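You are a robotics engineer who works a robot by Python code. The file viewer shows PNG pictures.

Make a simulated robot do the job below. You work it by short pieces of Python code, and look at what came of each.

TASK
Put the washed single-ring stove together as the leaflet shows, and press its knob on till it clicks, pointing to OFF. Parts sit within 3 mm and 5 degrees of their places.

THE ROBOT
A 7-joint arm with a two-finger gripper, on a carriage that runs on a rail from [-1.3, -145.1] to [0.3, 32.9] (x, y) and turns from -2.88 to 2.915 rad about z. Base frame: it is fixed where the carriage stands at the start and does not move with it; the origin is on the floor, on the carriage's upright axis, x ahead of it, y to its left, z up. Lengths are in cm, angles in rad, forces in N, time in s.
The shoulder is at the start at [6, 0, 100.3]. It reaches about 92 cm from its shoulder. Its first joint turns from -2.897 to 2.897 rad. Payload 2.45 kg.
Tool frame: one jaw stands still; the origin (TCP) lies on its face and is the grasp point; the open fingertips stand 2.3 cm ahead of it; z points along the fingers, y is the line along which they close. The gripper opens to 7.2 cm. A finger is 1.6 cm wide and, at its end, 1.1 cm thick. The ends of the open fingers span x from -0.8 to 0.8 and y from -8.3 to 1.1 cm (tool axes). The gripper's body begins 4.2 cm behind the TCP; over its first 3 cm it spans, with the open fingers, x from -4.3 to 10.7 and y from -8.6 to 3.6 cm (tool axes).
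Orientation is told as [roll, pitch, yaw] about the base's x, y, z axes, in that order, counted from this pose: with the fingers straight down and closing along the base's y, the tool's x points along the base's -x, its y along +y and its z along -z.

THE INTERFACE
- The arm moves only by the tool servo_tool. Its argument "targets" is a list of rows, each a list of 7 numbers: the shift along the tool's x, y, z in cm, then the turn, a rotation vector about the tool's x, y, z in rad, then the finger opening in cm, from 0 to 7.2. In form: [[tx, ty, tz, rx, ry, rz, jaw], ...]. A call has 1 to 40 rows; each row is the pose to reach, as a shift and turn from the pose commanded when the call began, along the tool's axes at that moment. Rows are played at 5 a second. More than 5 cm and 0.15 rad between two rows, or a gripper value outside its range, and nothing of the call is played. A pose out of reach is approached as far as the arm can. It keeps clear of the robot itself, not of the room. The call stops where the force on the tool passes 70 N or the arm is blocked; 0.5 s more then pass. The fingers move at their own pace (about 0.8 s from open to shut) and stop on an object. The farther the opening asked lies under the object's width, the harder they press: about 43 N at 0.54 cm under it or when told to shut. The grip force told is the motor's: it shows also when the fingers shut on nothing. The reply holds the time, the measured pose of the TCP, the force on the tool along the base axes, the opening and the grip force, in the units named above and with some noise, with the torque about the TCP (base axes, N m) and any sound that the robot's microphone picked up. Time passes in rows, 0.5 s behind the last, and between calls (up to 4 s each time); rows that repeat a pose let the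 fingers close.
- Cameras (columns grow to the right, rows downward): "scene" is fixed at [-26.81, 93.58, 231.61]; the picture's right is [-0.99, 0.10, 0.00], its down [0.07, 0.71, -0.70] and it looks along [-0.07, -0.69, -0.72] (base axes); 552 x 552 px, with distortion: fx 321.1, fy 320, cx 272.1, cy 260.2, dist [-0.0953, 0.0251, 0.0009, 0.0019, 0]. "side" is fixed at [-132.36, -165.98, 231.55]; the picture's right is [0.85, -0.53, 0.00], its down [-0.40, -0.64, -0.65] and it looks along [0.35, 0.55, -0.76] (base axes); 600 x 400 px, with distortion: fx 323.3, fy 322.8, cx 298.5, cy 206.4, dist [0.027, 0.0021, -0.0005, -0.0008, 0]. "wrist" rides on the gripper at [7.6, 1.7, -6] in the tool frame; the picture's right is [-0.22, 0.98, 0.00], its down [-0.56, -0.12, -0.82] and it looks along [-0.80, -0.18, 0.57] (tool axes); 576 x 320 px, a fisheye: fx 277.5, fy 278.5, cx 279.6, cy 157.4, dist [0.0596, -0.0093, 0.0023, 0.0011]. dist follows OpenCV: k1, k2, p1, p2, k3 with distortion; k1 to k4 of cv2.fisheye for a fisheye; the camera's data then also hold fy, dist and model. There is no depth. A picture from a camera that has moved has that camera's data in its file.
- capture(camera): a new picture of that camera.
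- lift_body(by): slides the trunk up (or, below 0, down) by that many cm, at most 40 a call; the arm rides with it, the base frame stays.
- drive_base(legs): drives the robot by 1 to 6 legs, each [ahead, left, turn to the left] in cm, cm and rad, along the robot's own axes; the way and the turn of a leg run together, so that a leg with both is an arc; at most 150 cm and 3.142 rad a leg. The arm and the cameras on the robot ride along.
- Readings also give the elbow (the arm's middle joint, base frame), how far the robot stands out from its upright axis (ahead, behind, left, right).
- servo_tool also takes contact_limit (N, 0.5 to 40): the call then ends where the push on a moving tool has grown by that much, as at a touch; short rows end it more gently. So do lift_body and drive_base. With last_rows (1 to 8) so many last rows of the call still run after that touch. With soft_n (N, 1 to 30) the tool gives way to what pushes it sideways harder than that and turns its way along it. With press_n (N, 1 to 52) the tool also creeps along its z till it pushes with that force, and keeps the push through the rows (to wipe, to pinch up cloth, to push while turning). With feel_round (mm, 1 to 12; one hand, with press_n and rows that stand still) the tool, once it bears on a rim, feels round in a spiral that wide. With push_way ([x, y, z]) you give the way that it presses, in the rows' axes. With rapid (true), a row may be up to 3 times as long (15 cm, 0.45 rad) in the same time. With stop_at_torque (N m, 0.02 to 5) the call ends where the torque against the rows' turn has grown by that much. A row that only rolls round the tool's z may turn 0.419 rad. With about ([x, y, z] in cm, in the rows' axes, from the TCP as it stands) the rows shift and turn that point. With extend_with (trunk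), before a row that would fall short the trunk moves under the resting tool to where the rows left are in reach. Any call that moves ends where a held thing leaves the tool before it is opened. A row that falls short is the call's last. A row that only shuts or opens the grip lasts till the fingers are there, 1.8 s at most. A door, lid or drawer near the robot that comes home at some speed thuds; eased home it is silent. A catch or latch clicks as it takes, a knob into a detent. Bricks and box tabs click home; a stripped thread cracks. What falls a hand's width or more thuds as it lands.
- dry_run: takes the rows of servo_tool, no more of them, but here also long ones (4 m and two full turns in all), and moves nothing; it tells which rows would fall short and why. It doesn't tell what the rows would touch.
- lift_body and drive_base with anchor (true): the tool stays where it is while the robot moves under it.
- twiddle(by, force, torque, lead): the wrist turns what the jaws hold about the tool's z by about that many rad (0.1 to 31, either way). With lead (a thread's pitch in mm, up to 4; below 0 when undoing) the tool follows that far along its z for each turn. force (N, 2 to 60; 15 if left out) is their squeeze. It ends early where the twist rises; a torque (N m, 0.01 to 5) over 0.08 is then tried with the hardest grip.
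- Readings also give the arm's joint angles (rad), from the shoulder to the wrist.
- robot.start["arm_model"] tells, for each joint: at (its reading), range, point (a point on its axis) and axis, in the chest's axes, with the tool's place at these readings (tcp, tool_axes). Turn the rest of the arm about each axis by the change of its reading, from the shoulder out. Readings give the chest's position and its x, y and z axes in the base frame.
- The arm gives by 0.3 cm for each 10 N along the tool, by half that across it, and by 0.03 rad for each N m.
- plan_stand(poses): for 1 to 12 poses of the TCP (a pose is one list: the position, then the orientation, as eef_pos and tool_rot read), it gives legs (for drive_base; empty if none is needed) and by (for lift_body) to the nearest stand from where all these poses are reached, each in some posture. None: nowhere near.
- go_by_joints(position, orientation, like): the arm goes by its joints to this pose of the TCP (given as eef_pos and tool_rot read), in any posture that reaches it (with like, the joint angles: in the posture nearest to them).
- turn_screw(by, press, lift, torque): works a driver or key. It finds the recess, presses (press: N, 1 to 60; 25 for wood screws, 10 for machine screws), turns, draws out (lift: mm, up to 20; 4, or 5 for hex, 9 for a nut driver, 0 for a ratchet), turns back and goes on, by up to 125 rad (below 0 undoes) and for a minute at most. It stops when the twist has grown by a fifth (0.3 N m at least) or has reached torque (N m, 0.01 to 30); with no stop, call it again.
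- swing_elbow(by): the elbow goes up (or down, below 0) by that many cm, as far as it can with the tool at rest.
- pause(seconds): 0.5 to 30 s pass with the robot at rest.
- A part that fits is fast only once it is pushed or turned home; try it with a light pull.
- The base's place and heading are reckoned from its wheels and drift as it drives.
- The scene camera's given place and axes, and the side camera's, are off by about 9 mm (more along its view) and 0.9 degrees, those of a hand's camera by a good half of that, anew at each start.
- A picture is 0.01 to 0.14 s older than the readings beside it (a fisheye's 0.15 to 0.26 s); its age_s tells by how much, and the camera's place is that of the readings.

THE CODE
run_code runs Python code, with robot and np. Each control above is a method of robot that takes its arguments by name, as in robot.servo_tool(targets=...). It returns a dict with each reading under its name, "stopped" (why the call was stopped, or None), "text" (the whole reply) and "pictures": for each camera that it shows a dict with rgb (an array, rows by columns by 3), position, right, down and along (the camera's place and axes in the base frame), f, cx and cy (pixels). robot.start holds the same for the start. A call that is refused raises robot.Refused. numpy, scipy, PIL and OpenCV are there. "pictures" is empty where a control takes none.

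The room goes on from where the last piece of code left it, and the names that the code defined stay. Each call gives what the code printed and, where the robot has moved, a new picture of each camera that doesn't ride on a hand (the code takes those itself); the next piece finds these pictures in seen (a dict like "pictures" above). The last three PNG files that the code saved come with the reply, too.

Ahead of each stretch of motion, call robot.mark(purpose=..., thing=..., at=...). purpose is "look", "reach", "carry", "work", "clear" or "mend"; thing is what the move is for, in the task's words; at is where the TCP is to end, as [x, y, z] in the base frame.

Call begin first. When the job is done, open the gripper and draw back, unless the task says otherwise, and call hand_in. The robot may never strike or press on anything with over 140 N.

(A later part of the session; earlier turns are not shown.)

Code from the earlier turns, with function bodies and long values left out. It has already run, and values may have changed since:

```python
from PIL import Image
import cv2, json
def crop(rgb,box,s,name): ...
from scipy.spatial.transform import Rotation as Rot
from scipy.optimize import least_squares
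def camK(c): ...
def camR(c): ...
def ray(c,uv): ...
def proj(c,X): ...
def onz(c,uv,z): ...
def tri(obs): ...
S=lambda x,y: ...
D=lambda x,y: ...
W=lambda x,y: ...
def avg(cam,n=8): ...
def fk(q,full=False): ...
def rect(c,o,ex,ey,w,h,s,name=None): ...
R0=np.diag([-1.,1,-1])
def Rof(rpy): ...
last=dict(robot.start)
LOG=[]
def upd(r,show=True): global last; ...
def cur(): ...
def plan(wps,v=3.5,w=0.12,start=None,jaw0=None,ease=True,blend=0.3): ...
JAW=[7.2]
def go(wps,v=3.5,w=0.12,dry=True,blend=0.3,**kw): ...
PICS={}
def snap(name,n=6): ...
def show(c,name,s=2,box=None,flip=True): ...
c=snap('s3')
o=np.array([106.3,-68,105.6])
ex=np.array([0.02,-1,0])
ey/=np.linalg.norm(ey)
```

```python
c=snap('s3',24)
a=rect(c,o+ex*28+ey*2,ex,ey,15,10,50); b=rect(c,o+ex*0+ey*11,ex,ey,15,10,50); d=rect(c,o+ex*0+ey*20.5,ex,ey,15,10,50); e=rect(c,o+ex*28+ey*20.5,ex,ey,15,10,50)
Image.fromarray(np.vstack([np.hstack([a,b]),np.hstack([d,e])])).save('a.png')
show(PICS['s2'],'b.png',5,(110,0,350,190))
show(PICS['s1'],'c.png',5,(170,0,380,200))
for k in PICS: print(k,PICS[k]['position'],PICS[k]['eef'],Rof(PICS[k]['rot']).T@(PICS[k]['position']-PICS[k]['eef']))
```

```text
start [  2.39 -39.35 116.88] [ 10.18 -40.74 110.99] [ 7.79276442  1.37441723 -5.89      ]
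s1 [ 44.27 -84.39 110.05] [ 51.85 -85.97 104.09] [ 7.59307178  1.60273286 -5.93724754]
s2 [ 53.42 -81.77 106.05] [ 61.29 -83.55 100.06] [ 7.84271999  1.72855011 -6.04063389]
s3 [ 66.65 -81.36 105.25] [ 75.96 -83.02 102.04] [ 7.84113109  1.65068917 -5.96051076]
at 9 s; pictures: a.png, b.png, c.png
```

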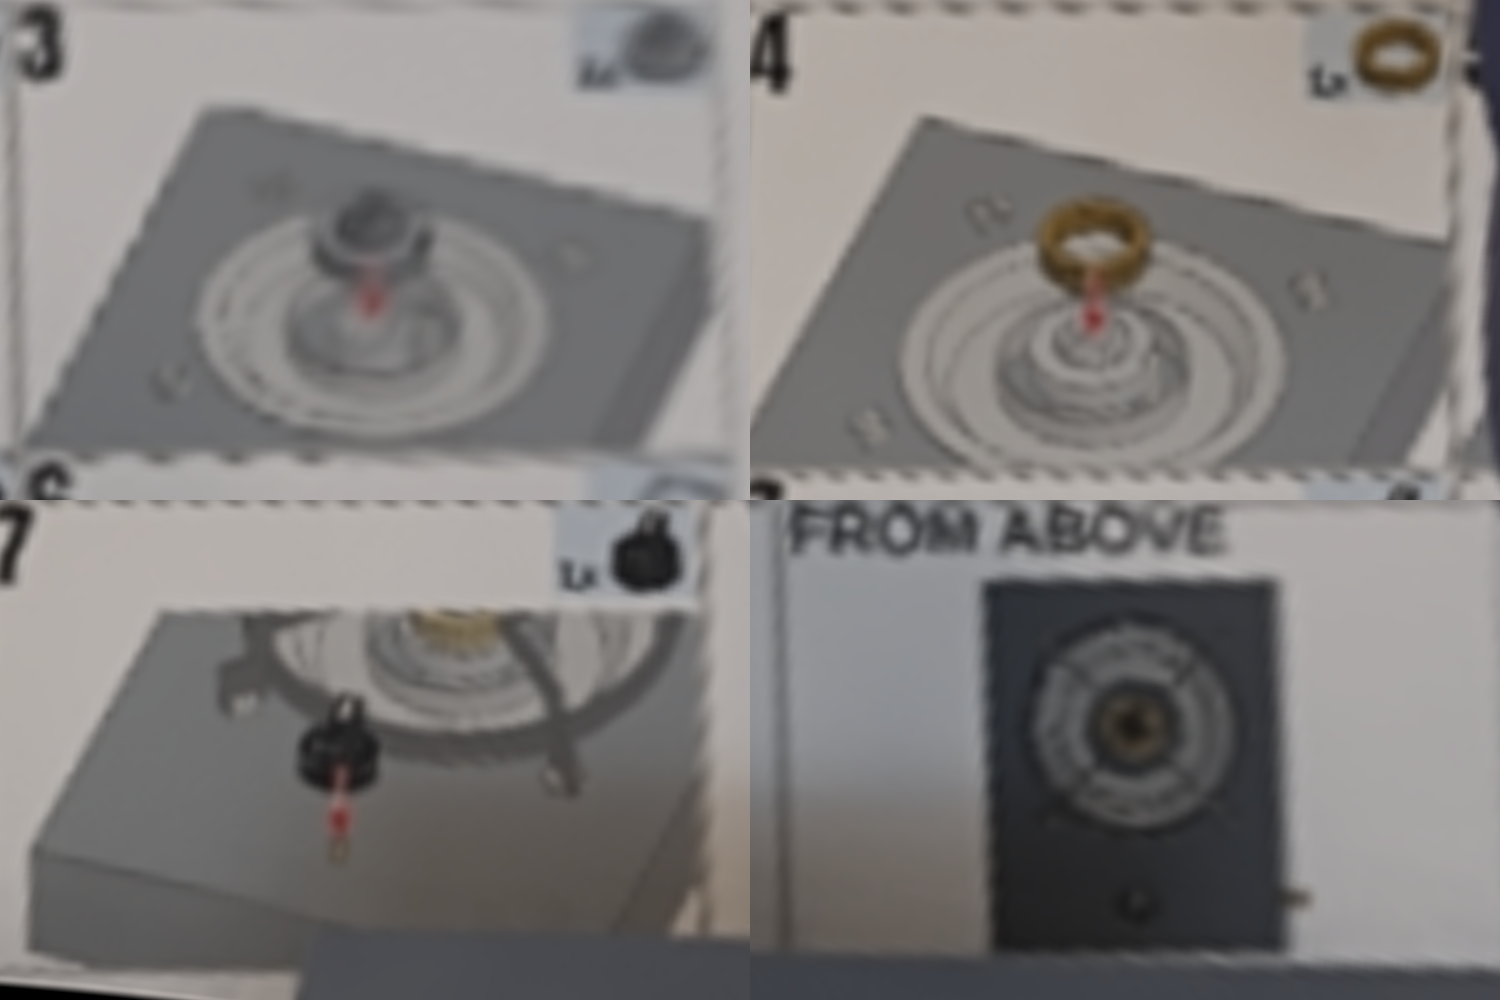

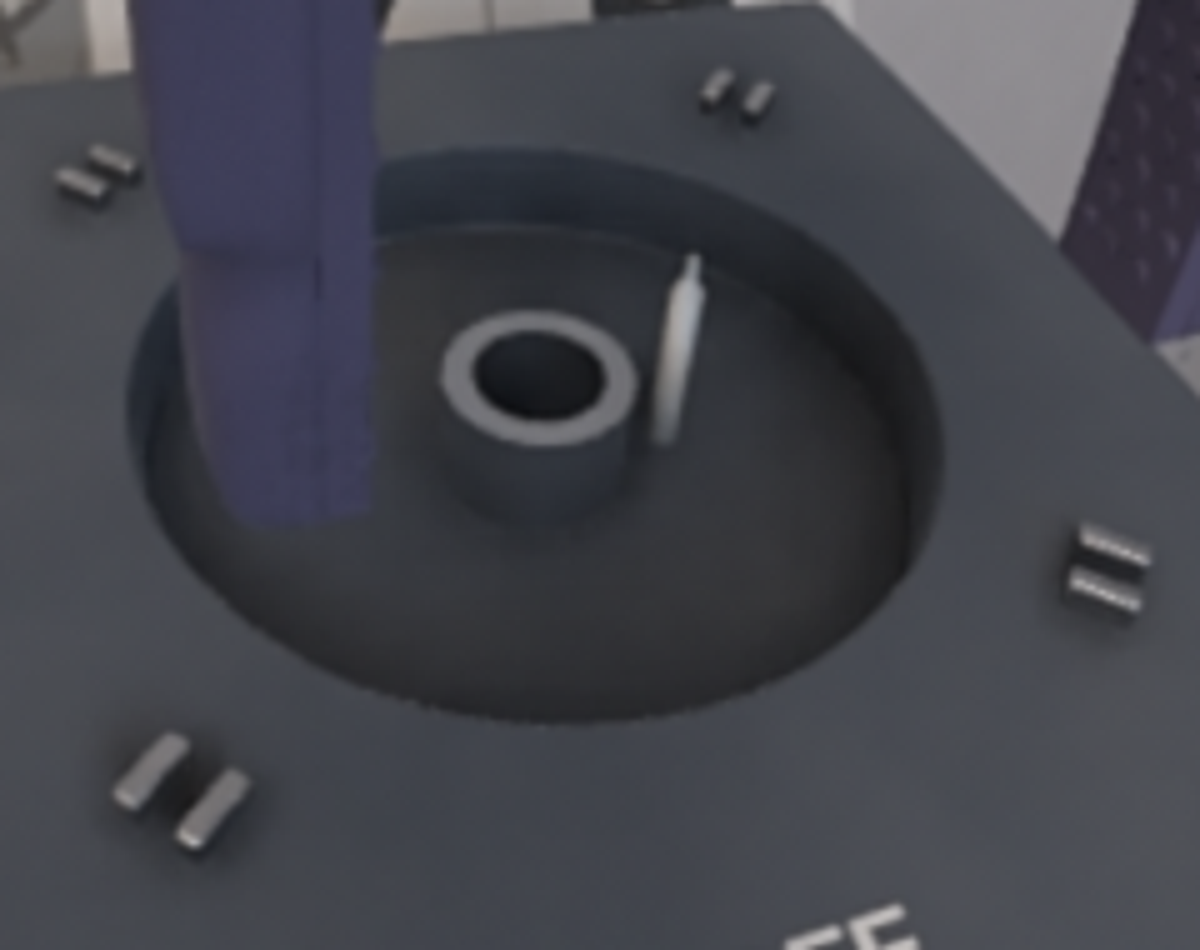

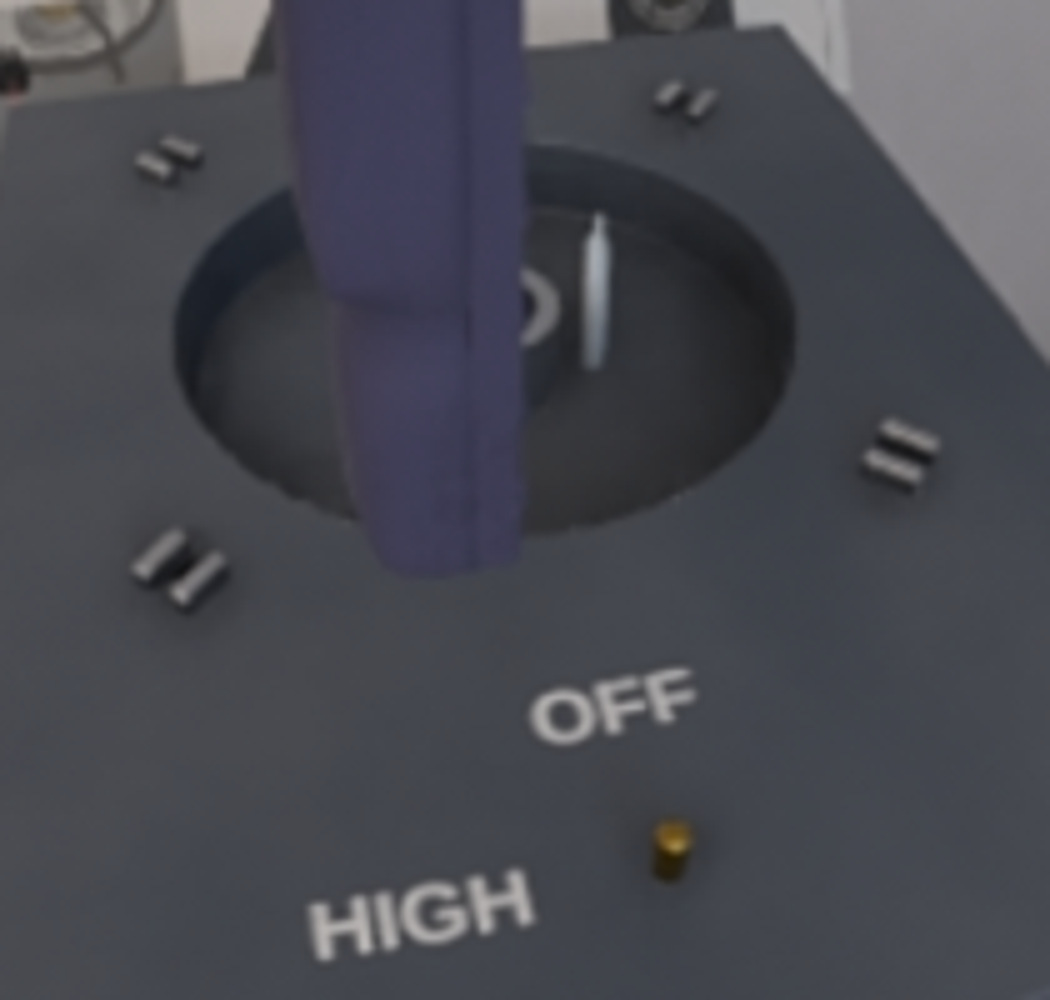

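```python
for k,l in zip(['start','s1','s2','s3'],[robot.start]+LOG[1:4]):
    c=PICS[k]; t,R=fk(c['q']); A=np.array(l['chest axes']).T; 
    h=l['robot x, y, heading'][2] if k!='start' else 0
    A=Rot.from_euler('z',h).as_matrix()
    t=A@t+np.array(l['chest position']); R=A@R
    print(k,l['chest axes'],l['trunk travel left (down, up)'],t.round(2),c['eef'],(R.T@(c['position']-t)).round(2)); print((camR(c)@R).round(4).ravel())
def unflip(box,s): return lambda x,y:(box[2]-x/s-.5,box[3]-y/s-.5)
U2=unflip((110,0,350,190),5);U1=unflip((170,0,380,200),5);UF=unflip((0,0,576,320),2)
s1,s2,s3=PICS['s1'],PICS['s2'],PICS['s3']
feat={'ign':[(s1,U1(599,215)),(s2,U2(694,256))],'ignb':[(s1,U1(594,364)),(s2,U2(664,438))],
'nl1':[(s1,U1(160,555)),(s2,U2(152,768))],'nl2':[(s1,U1(200,577)),(s2,U2(214,808))],
'nr1':[(s1,U1(910,434)),(s2,U2(1116,545))],'nr2':[(s1,U1(893,469)),(s2,U2(1106,590))],
'fl1':[(s1,U1(154,166)),(s2,U2(82,183))],'fl2':[(s1,U1(184,148)),(s2,U2(113,159))],
'fr1':[(s1,U1(668,94)),(s2,U2(717,85)),(s3,UF(924,570))],'fr2':[(s1,U1(704,101)),(s2,U2(758,97)),(s3,UF(949,574))],
'cFR':[(s1,U1(780,25)),(s2,U2(820,4)),(s3,UF(943,493))],'cFL':[(s1,U1(8,106)),(s2,UF(407,300)),(s3,UF(426,613))]}
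for k,v in feat.items(): print(k,tri(v))
```

```text
start [[1.0, 0.0, 0.0], [0.0, 1.0, 0.0], [0.0, 0.0, 1.0]] [-48.6, 10.4] [ 10.08 -40.88 110.97] [ 10.18 -40.74 110.99] [ 7.7   1.53 -5.9 ]
[-2.179e-01  9.760e-01 -7.000e-04 -5.603e-01 -1.257e-01 -8.187e-01
 -7.991e-01 -1.780e-01  5.742e-01]
s1 [[0.9999, 0.0133, 0.0001], [-0.0133, 0.9999, 0.0], [-0.0001, 0.0, 1.0]] [-48.6, 10.4] [ 51.89 -86.2  104.02] [ 51.85 -85.97 104.09] [ 7.65  1.81 -6.  ]
[-0.2153  0.9765 -0.0018 -0.5591 -0.1248 -0.8196 -0.8006 -0.1754  0.5729]
s2 [[0.9999, 0.0133, -0.0001], [-0.0133, 0.9999, 0.0], [0.0001, 0.0, 1.0]] [-48.6, 10.4] [ 61.26 -83.85 100.24] [ 61.29 -83.55 100.06] [ 7.83  1.98 -5.86]
[-0.2135  0.9769 -0.0018 -0.5596 -0.1238 -0.8195 -0.8008 -0.1739  0.5731]
s3 [[0.9999, 0.0133, 0.0], [-0.0133, 0.9999, 0.0], [0.0, 0.0, 1.0]] [-48.6, 10.4] [ 75.83 -83.46 102.04] [ 75.96 -83.02 102.04] [ 7.73  2.05 -5.92]
[-0.212   0.9773 -0.0028 -0.5601 -0.1239 -0.8191 -0.8008 -0.1721  0.5737]
ign (array([ 73.  , -93.43,  88.73]), [array([ 0.1, -0.2]), array([-0.1,  0.3])])
ignb (array([ 72.76, -93.44,  83.69]), [array([ 0.1, -0.1]), array([-0.1,  0.2])])
nl1 (array([ 65.  , -81.35,  87.07]), [array([ 0.3, -0.2]), array([-0.4,  0.3])])
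nl2 (array([ 64.01, -82.19,  87.29]), [array([ 0.5, -0.3]), array([-0.7,  0.5])])
nr1 (array([ 64.72, -98.9 ,  87.22]), [array([ 0.1, -0.3]), array([-0.2,  0.5])])
nr2 (array([ 63.93, -98.13,  87.08]), [array([ 0., -0.]), array([-0.,  0.])])
fl1 (array([ 81.45, -81.5 ,  86.57]), [array([ 0.1, -0.2]), array([-0.2,  0.3])])
fl2 (array([ 83.75, -82.39,  85.64]), [array([ 0.2, -0.4]), array([-0.3,  0.5])])
fr1 (array([ 79.85, -97.56,  88.1 ]), [array([0.7, 0.4]), array([-1.8, -0. ]), array([ 1.4, -0.8])])
fr2 (array([ 79.13, -98.45,  88.1 ]), [array([1.1, 0.1]), array([-2.3,  0.2]), array([ 1.4, -0.5])])
cFR (array([  84.76, -103.5 ,   87.34]), [array([ 0.5, -0.1]), array([-1.4,  0.7]), array([ 1.1, -1. ])])
cFL (array([ 85.17, -76.64,  87.34]), [array([0.5, 0.1]), array([-0.1, -0.1]), array([-0.7,  0.1])])
at 9 s; pictures: none, as the robot has not moved
```

```python
robot.mark(purpose='reach',thing='drip tray',at=[73,-38,82])
go([([62,-52,100],[0,0,-0.2],5.0)],v=4.2)
c=snap('t1'); show(c,'a.png')
go([([68,-35,92],[0,0,-0.785],2.0)])
c=snap('t2'); show(c,'b.png')
```

```text
time_s: 11.9 | eef_pos: [61.88, -51.96, 99.97] | tool_rot: [0.002, 0.002, -0.198] | ft_force: [0.3, -0.3, -0.2] | moment: [0.0, -0.02, 0.01] | width: 4.97 | grasp_force: 0.0 | joint angles: [-0.311, 0.646, -0.34, 1.471, -0.113, 1.253, -0.215] | joints allow a turn about the tool's z of: [4.712, -3.316] | robot x, y, heading: [-0.51, -58.38, 0.008] | chest position: [-0.38, -58.42, 100.45]
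time_s: 13.9 | eef_pos: [67.86, -35.01, 91.91] | tool_rot: [-0.003, -0.003, -0.785] | ft_force: [-0.4, -0.7, -1.3] | moment: [0.01, 0.0, 0.02] | width: 2.2 | grasp_force: 0.0 | joint angles: [-0.543, 1.005, -0.452, 1.033, 0.007, 1.401, 0.525] | joints allow a turn about the tool's z of: [3.491, -4.014] | robot x, y, heading: [-0.51, -58.38, 0.008] | chest position: [-0.39, -58.43, 100.45]
at 14 s; pictures: scene, side, a.png, b.png
```

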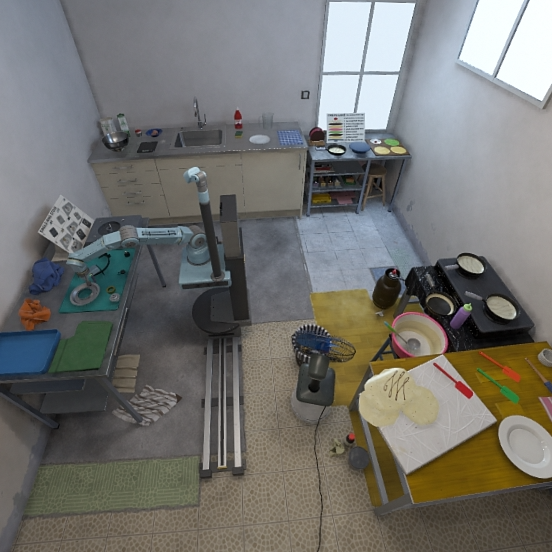

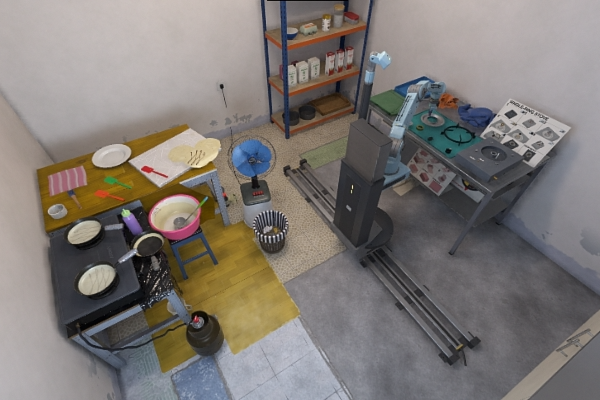

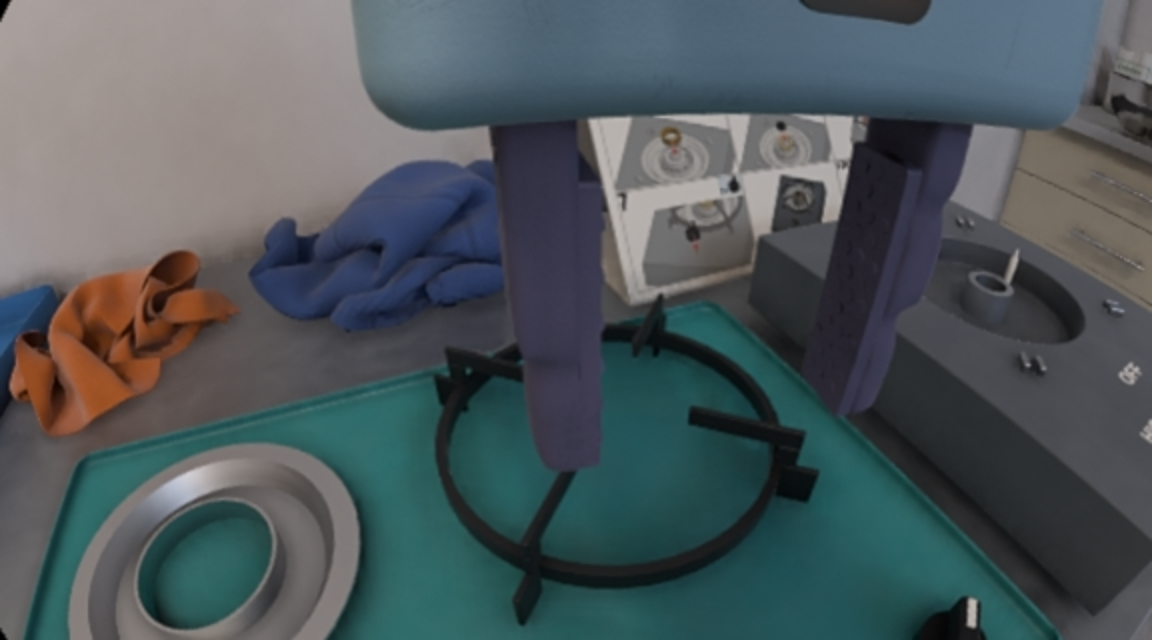

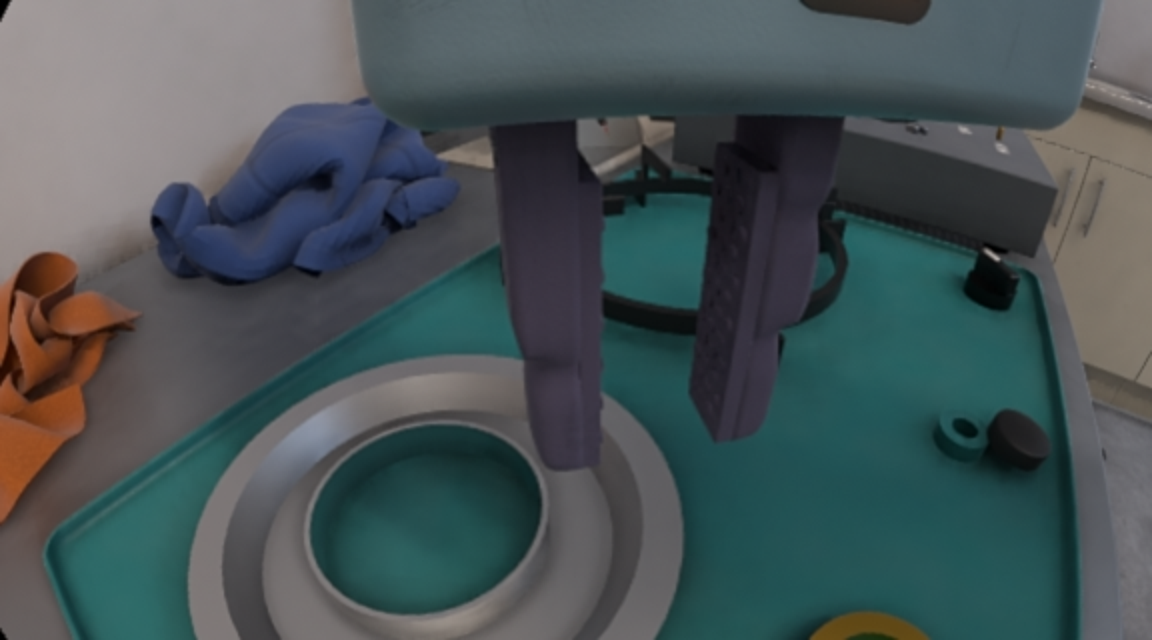

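```python
t1,t2=PICS['t1'],PICS['t2']
show(t1,'a.png',5,(0,0,270,240)); show(t2,'b.png',5,(0,60,200,280)); show(t1,'c.png',5,(150,0,390,190))
```

```text
at 14 s; pictures: a.png, b.png, c.png
```

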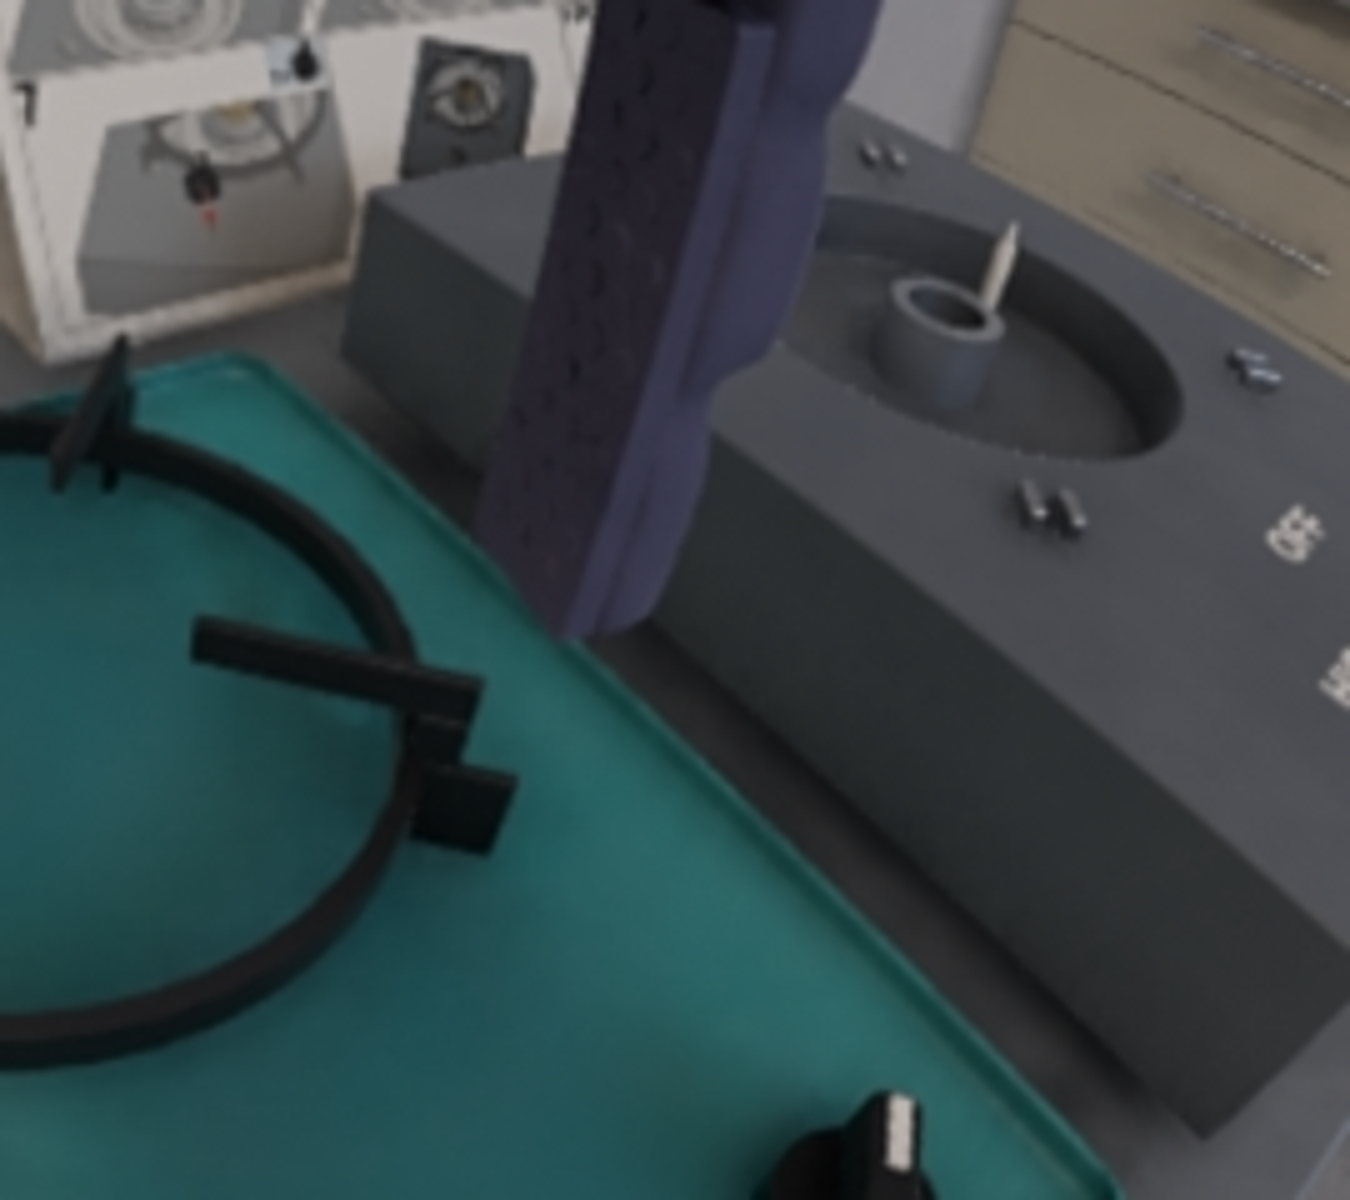

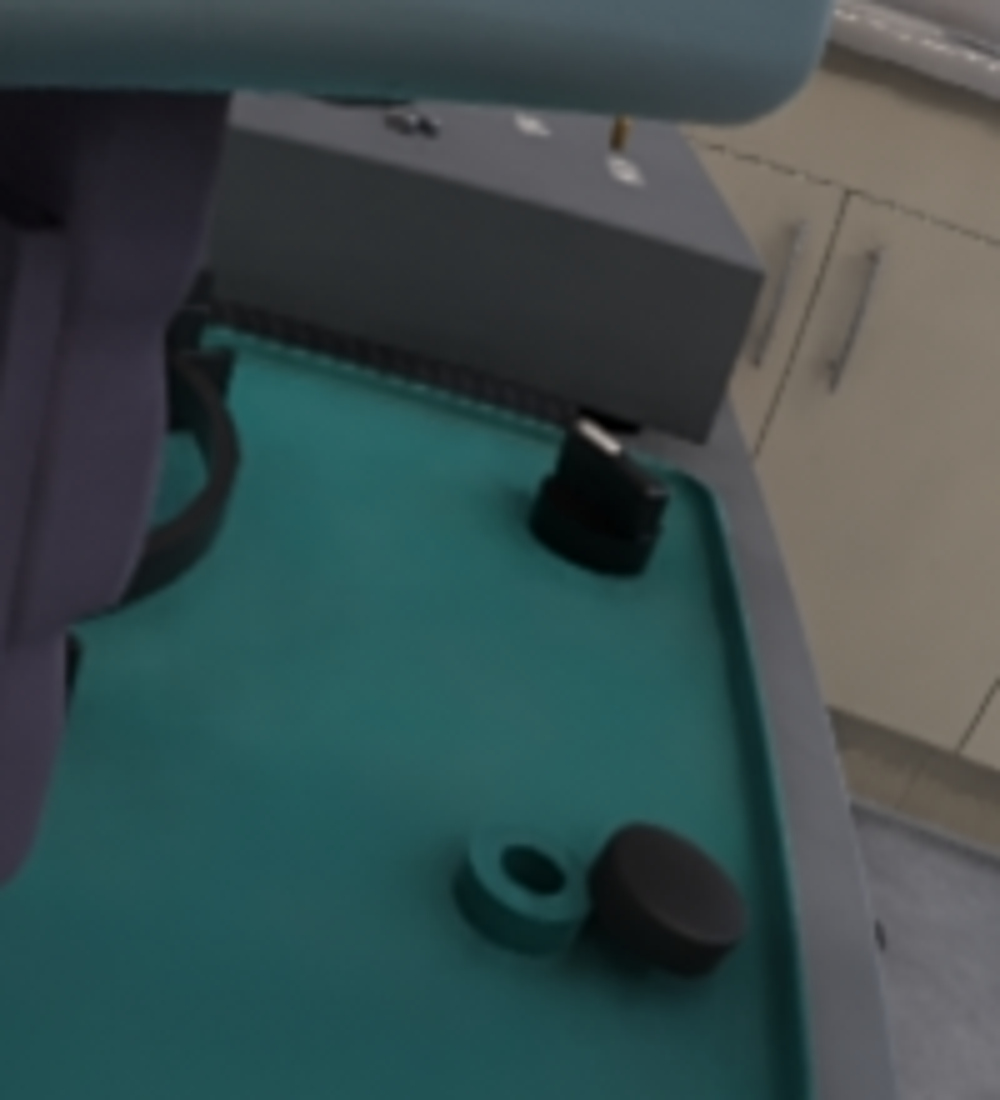

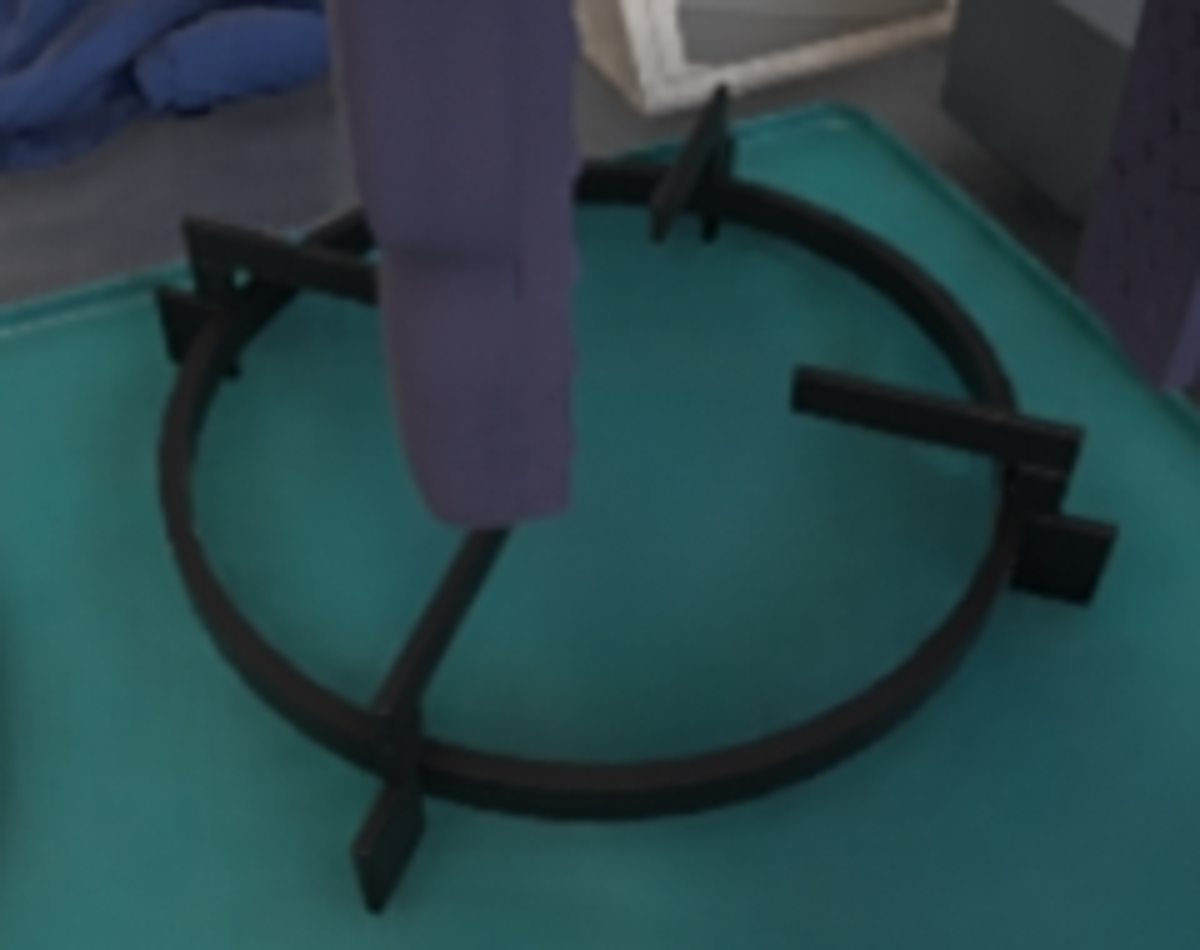

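```python
from scipy.ndimage import map_coordinates, gaussian_filter1d
RCT=camR(dict(right=[-0.218,0.9759,0],down=[-0.561,-0.1253,-0.8183],along=[-0.7986,-0.1784,0.5748])); PCT=np.array([7.65,1.68,-5.97])
def toolpose(c):
    R=camR(c).T@RCT; return np.array(c['position'])-R@PCT,R
CAL=np.zeros(6)   # mount correction in tool axes
def cc(c,cal=None,d=None):
    cal=CAL if cal is None else cal
    p,R=toolpose(c)
    if d is not None: p=p+d[:3]; R=Rot.from_rotvec(d[3:]).as_matrix()@R
    M=(R@Rot.from_rotvec(cal[3:]).as_matrix()@RCT.T).T
    o=dict(c); o['position']=p+R@(PCT+cal[:3]); o['right'],o['down'],o['along']=M; return o
def toolcam(c,cal=None):
    cal=CAL if cal is None else cal
    o=dict(c); o['position']=PCT+cal[:3]; o['right'],o['down'],o['along']=(Rot.from_rotvec(cal[3:]).as_matrix()@RCT.T).T; return o
def gmask(c,jaw):
    m=np.zeros((320,576),np.uint8)
    for poly in ([(485,120),(500,280),(520,420),(540,476),(607,472),(608,175),(585,120)],[(345,0),(355,90),(400,138),(1075,138),(1110,0)]):
        cv2.fillPoly(m,[np.array([UF(*p) for p in poly]).round().astype(np.int32)],1)
    tc=toolcam(c); X=[(x,-jaw-y,z) for x in(-1,1) for y in(-.2,1.5) for z in np.linspace(-4.5,2.6,8)]
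    cv2.fillConvexPoly(m,cv2.convexHull(proj(tc,X).round().astype(np.int32)),1); return m
def circ(C,a): return np.c_[C[0]+C[3]*np.cos(a),C[1]+C[3]*np.sin(a),np.full(len(a),C[2])]
def snapedge(rgb,uv,n,sr,mask=None,thr=2.0,pol=0):
    ts=np.arange(-sr-1,sr+1.01,.25); im=rgb.astype(float); out=[]
    for p,nn in zip(uv,n):
        q=p+ts[:,None]*nn
        if q[:,0].min()<1 or q[:,0].max()>rgb.shape[1]-2 or q[:,1].min()<1 or q[:,1].max()>rgb.shape[0]-2: continue
        if mask is not None and mask[q[:,1].round().astype(int),q[:,0].round().astype(int)].any(): continue
        pr=np.array([map_coordinates(im[...,k],[q[:,1],q[:,0]],order=1) for k in range(3)])
        g=gaussian_filter1d(pr,2.5,axis=1,order=1,mode='nearest')*4
        g=np.sqrt((g**2).mean(0)) if pol==0 else pol*g.mean(0)
        i=np.argmax(g[4:-4])+4
        if g[i]<thr or g[i]<g[i-1] or g[i]<g[i+1]: continue
        de=(g[i-1]-g[i+1])/(2*(g[i-1]-2*g[i]+g[i+1])-1e-9); out.append(p+(ts[i]+.25*de)*nn)
    return np.array(out).reshape(-1,2)
def edgepts(c,C,sr=3,mask=None,a=None,pol=0,thr=2.0):
    a=np.linspace(0,2*np.pi,72,endpoint=False) if a is None else np.radians(a)
    uv=proj(c,circ(C,a)); t=proj(c,circ(C,a+1e-3))-uv; n=np.c_[t[:,1],-t[:,0]]; n/=np.linalg.norm(n,axis=1)[:,None]
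    o=proj(c,circ(np.array(C)+[0,0,0,.05],a))-uv; n*=np.sign((n*o).sum(1))[:,None]
    return snapedge(c['rgb'],uv,n,sr,mask,thr,pol)
def cres(c,C,uv):
    X=onz(c,uv,C[2]); a=np.arctan2(X[:,1]-C[1],X[:,0]-C[0])
    p=proj(c,circ(C,a)); t=proj(c,circ(C,a+1e-3))-p; n=np.c_[t[:,1],-t[:,0]]; n/=np.linalg.norm(n,axis=1)[:,None]
    return ((uv-p)*n).sum(1)
def fitc(c,uv,z):
    X=onz(c,uv,z); A=np.c_[2*X[:,:2],np.ones(len(X))]; s=np.linalg.lstsq(A,(X[:,:2]**2).sum(1),rcond=None)[0]
    x=least_squares(lambda x:cres(c,[x[0],x[1],z,x[2]],np.array(uv)),[s[0],s[1],np.sqrt(s[2]+s[0]**2+s[1]**2)],loss='soft_l1',f_scale=.4).x
    return np.array([x[0],x[1],z,x[2]])
def overlay(c,name,pts=(),curves=(),s=2,box=(0,0,576,320),gamma=1,ret=False):
    a=c['rgb'][box[1]:box[3],box[0]:box[2]][::-1,::-1]; a=(255*(a/255.)**gamma).astype(np.uint8)
    a=np.array(Image.fromarray(a).resize((a.shape[1]*s,a.shape[0]*s),Image.BICUBIC))
    T=lambda uv:np.c_[(box[2]-.5-uv[:,0])*s-.5,(box[3]-.5-uv[:,1])*s-.5]
    for X in curves:
        for p in T(proj(c,X)): cv2.circle(a,tuple(int(v) for v in np.clip((p*16).round(),-1e6,1e6)),14,(255,255,0),-1,cv2.LINE_AA,4)
    for uv in pts:
        for p in T(np.array(uv).reshape(-1,2)): cv2.circle(a,tuple(int(v) for v in (p*16).round()),20,(255,0,0),-1,cv2.LINE_AA,4)
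    if name: Image.fromarray(a).save(name)
    return a
JW={'s1':7.2,'s2':7.2,'s3':7.2,'t1':5,'t2':2.2}
def grab(v,pts,z,pol=0,sr=2.5,a=None):
    c=cc(PICS[v]); C=fitc(c,np.array(pts),z); m=gmask(c,JW[v])
    e=edgepts(c,C,sr,m,a,pol); C=fitc(c,e,z); e=edgepts(c,C,1.5,m,a,pol); C=fitc(c,e,z); r=cres(c,C,e)
    print(v,C.round(2),len(e),r.std().round(2)); return e,C
CO={}
def addc(name,v,U,pts,z,pol=0,sr=2.5,a=None):
    e,C=grab(v,[U(*p) for p in pts],z,pol,sr,a); CO.setdefault(name,{'C':C,'o':{}})['o'][v]=e
Ua=unflip((0,0,270,240),5);Ub=unflip((0,60,200,280),5);Uc=unflip((150,0,390,190),5)
addc('well','s1',U1,[(175,340),(290,190),(600,152),(795,330),(700,490),(560,532),(300,498)],87,1)
addc('well','s2',U2,[(128,410),(500,148),(780,215),(945,450),(830,645),(560,722),(300,660)],87,1)
addc('well','t1',Ua,[(840,197),(1050,255),(1184,400),(1120,458),(960,436),(820,370)],87,0)
addc('sock','s2',U2,[(441,375),(535,312),(637,380),(545,445)],86.3,-1)
addc('socki','s2',U2,[(474,373),(535,331),(605,378),(545,421)],86.3,1)
addc('sock','t1',Ua,[(893,292),(925,277),(985,298),(1004,328),(970,341),(915,320)],86.3,-1,1.5)
addc('trayo','t1',UF,[(70,610),(130,495),(250,443),(360,540),(335,630)],81.3,0)
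addc('trayo','t2',UF,[(188,580),(260,415),(450,354),(620,405),(683,530),(660,630)],81.3,0)
addc('trayi','t1',UF,[(140,580),(165,525),(230,501),(273,550),(245,610),(190,629)],81.3,1)
addc('trayi','t2',UF,[(310,530),(345,460),(440,425),(543,495),(500,580),(405,614)],81.3,1)
ims=[overlay(PICS[v],None,[o['o'][v] for o in CO.values() if v in o['o']]) for v in('s1','s2','t1','t2')]
Image.fromarray(np.vstack(ims[:2])).save('a.png');Image.fromarray(np.vstack(ims[2:])).save('b.png')
```

```text
s1 [ 72.08 -90.13  87.     8.16] 53 0.3
s2 [ 72.13 -89.92  87.     8.12] 60 0.43
t1 [ 71.43 -91.04  87.     8.06] 50 0.48
s2 [ 72.81 -90.22  86.3    2.01] 72 0.11
s2 [ 72.82 -90.23  86.3    1.38] 72 0.09
t1 [ 72.16 -92.38  86.3    2.05] 69 0.36
t1 [ 74.67 -34.57  81.3    9.22] 48 0.33
t2 [ 75.27 -35.14  81.3    9.43] 43 0.27
t1 [ 74.89 -34.47  81.3    4.25] 72 0.32
t2 [ 75.43 -35.26  81.3    4.4 ] 70 0.24
at 14 s; pictures: a.png, b.png
```

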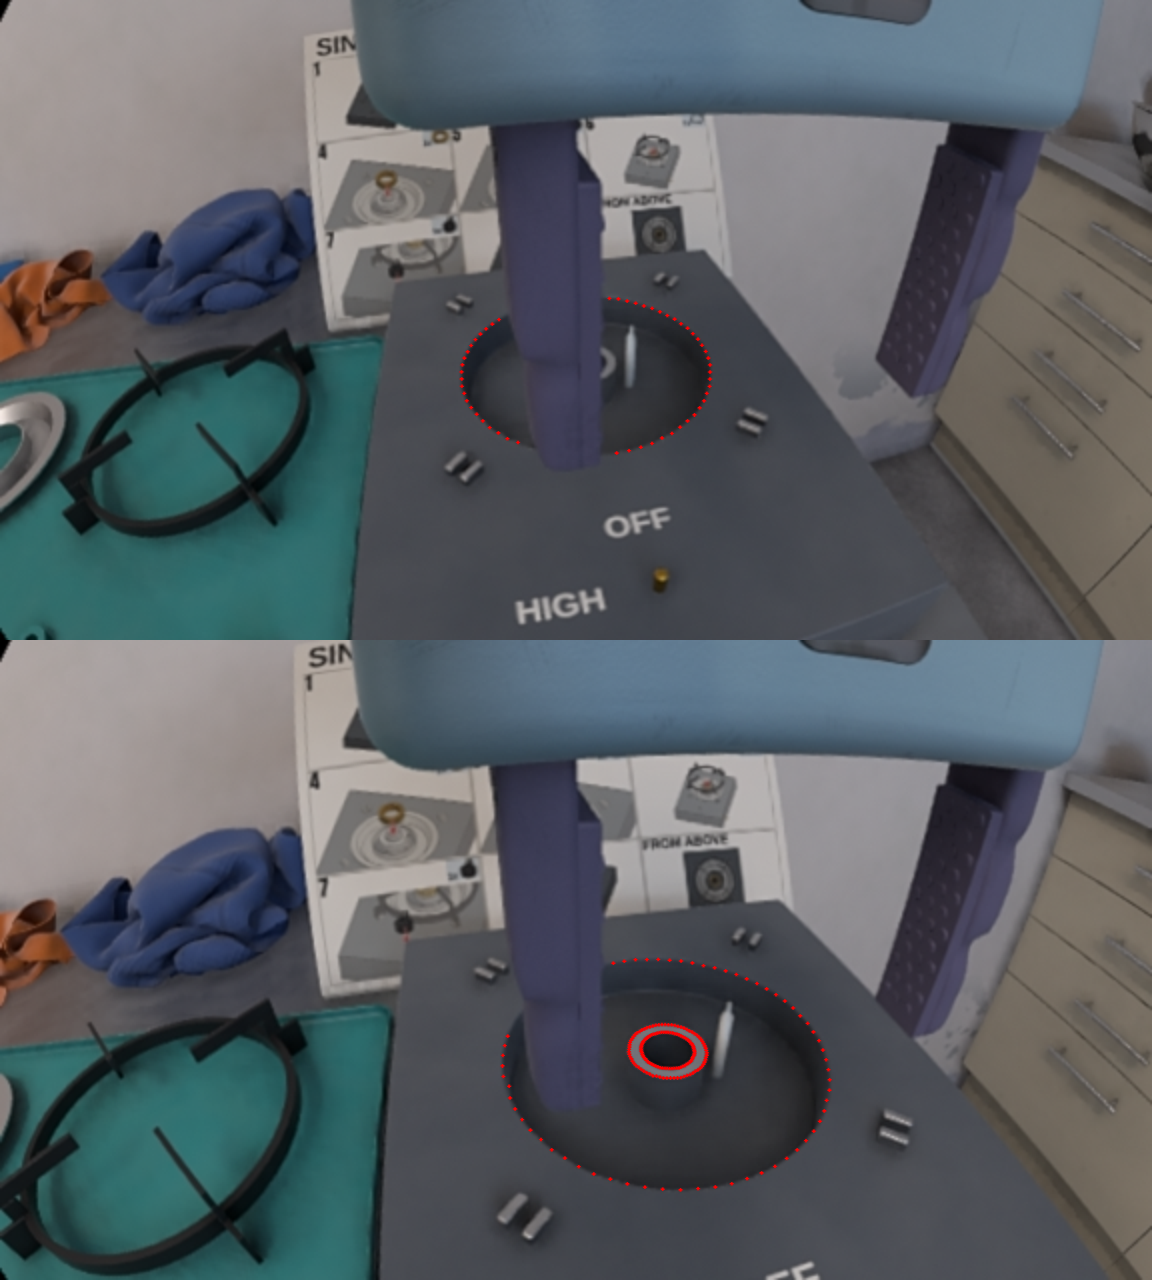

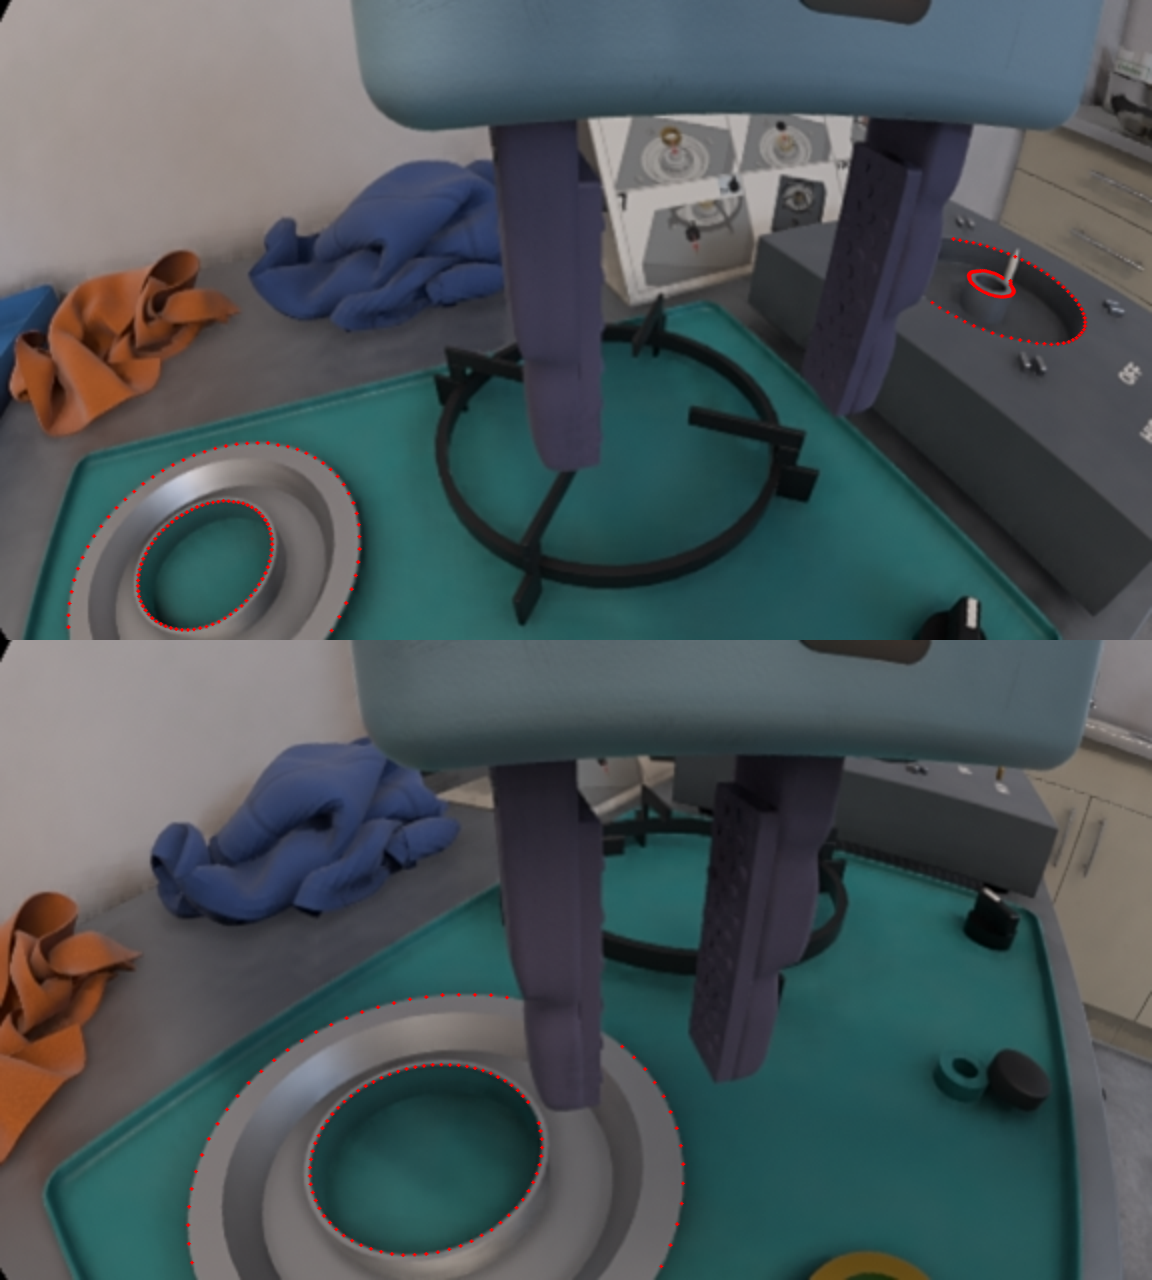

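```python
def fing(jaw):
    L=[]
    for y in (0,-jaw):
        for x in(-.8,.8): L.append(np.c_[np.full(25,x),np.full(25,y),np.linspace(-2.5,2.3,25)])
        L.append(np.c_[np.linspace(-.8,.8,9),np.full(9,y),np.full(9,2.3)])
    L.append(np.c_[np.full(7,.8),np.linspace(0,1.1,7),np.full(7,2.3)]);L.append(np.c_[np.full(7,.8),-jaw-np.linspace(0,1.1,7),np.full(7,2.3)])
    return L
BX=(40,75,340,270)
for v,n in (('s3','a.png'),('t1','b.png'),('t2','c.png')):
    overlay(toolcam(PICS[v]),n,curves=fing(JW[v]),s=5,box=BX,gamma=.7)
```

```text
at 14 s; pictures: a.png, b.png, c.png
```

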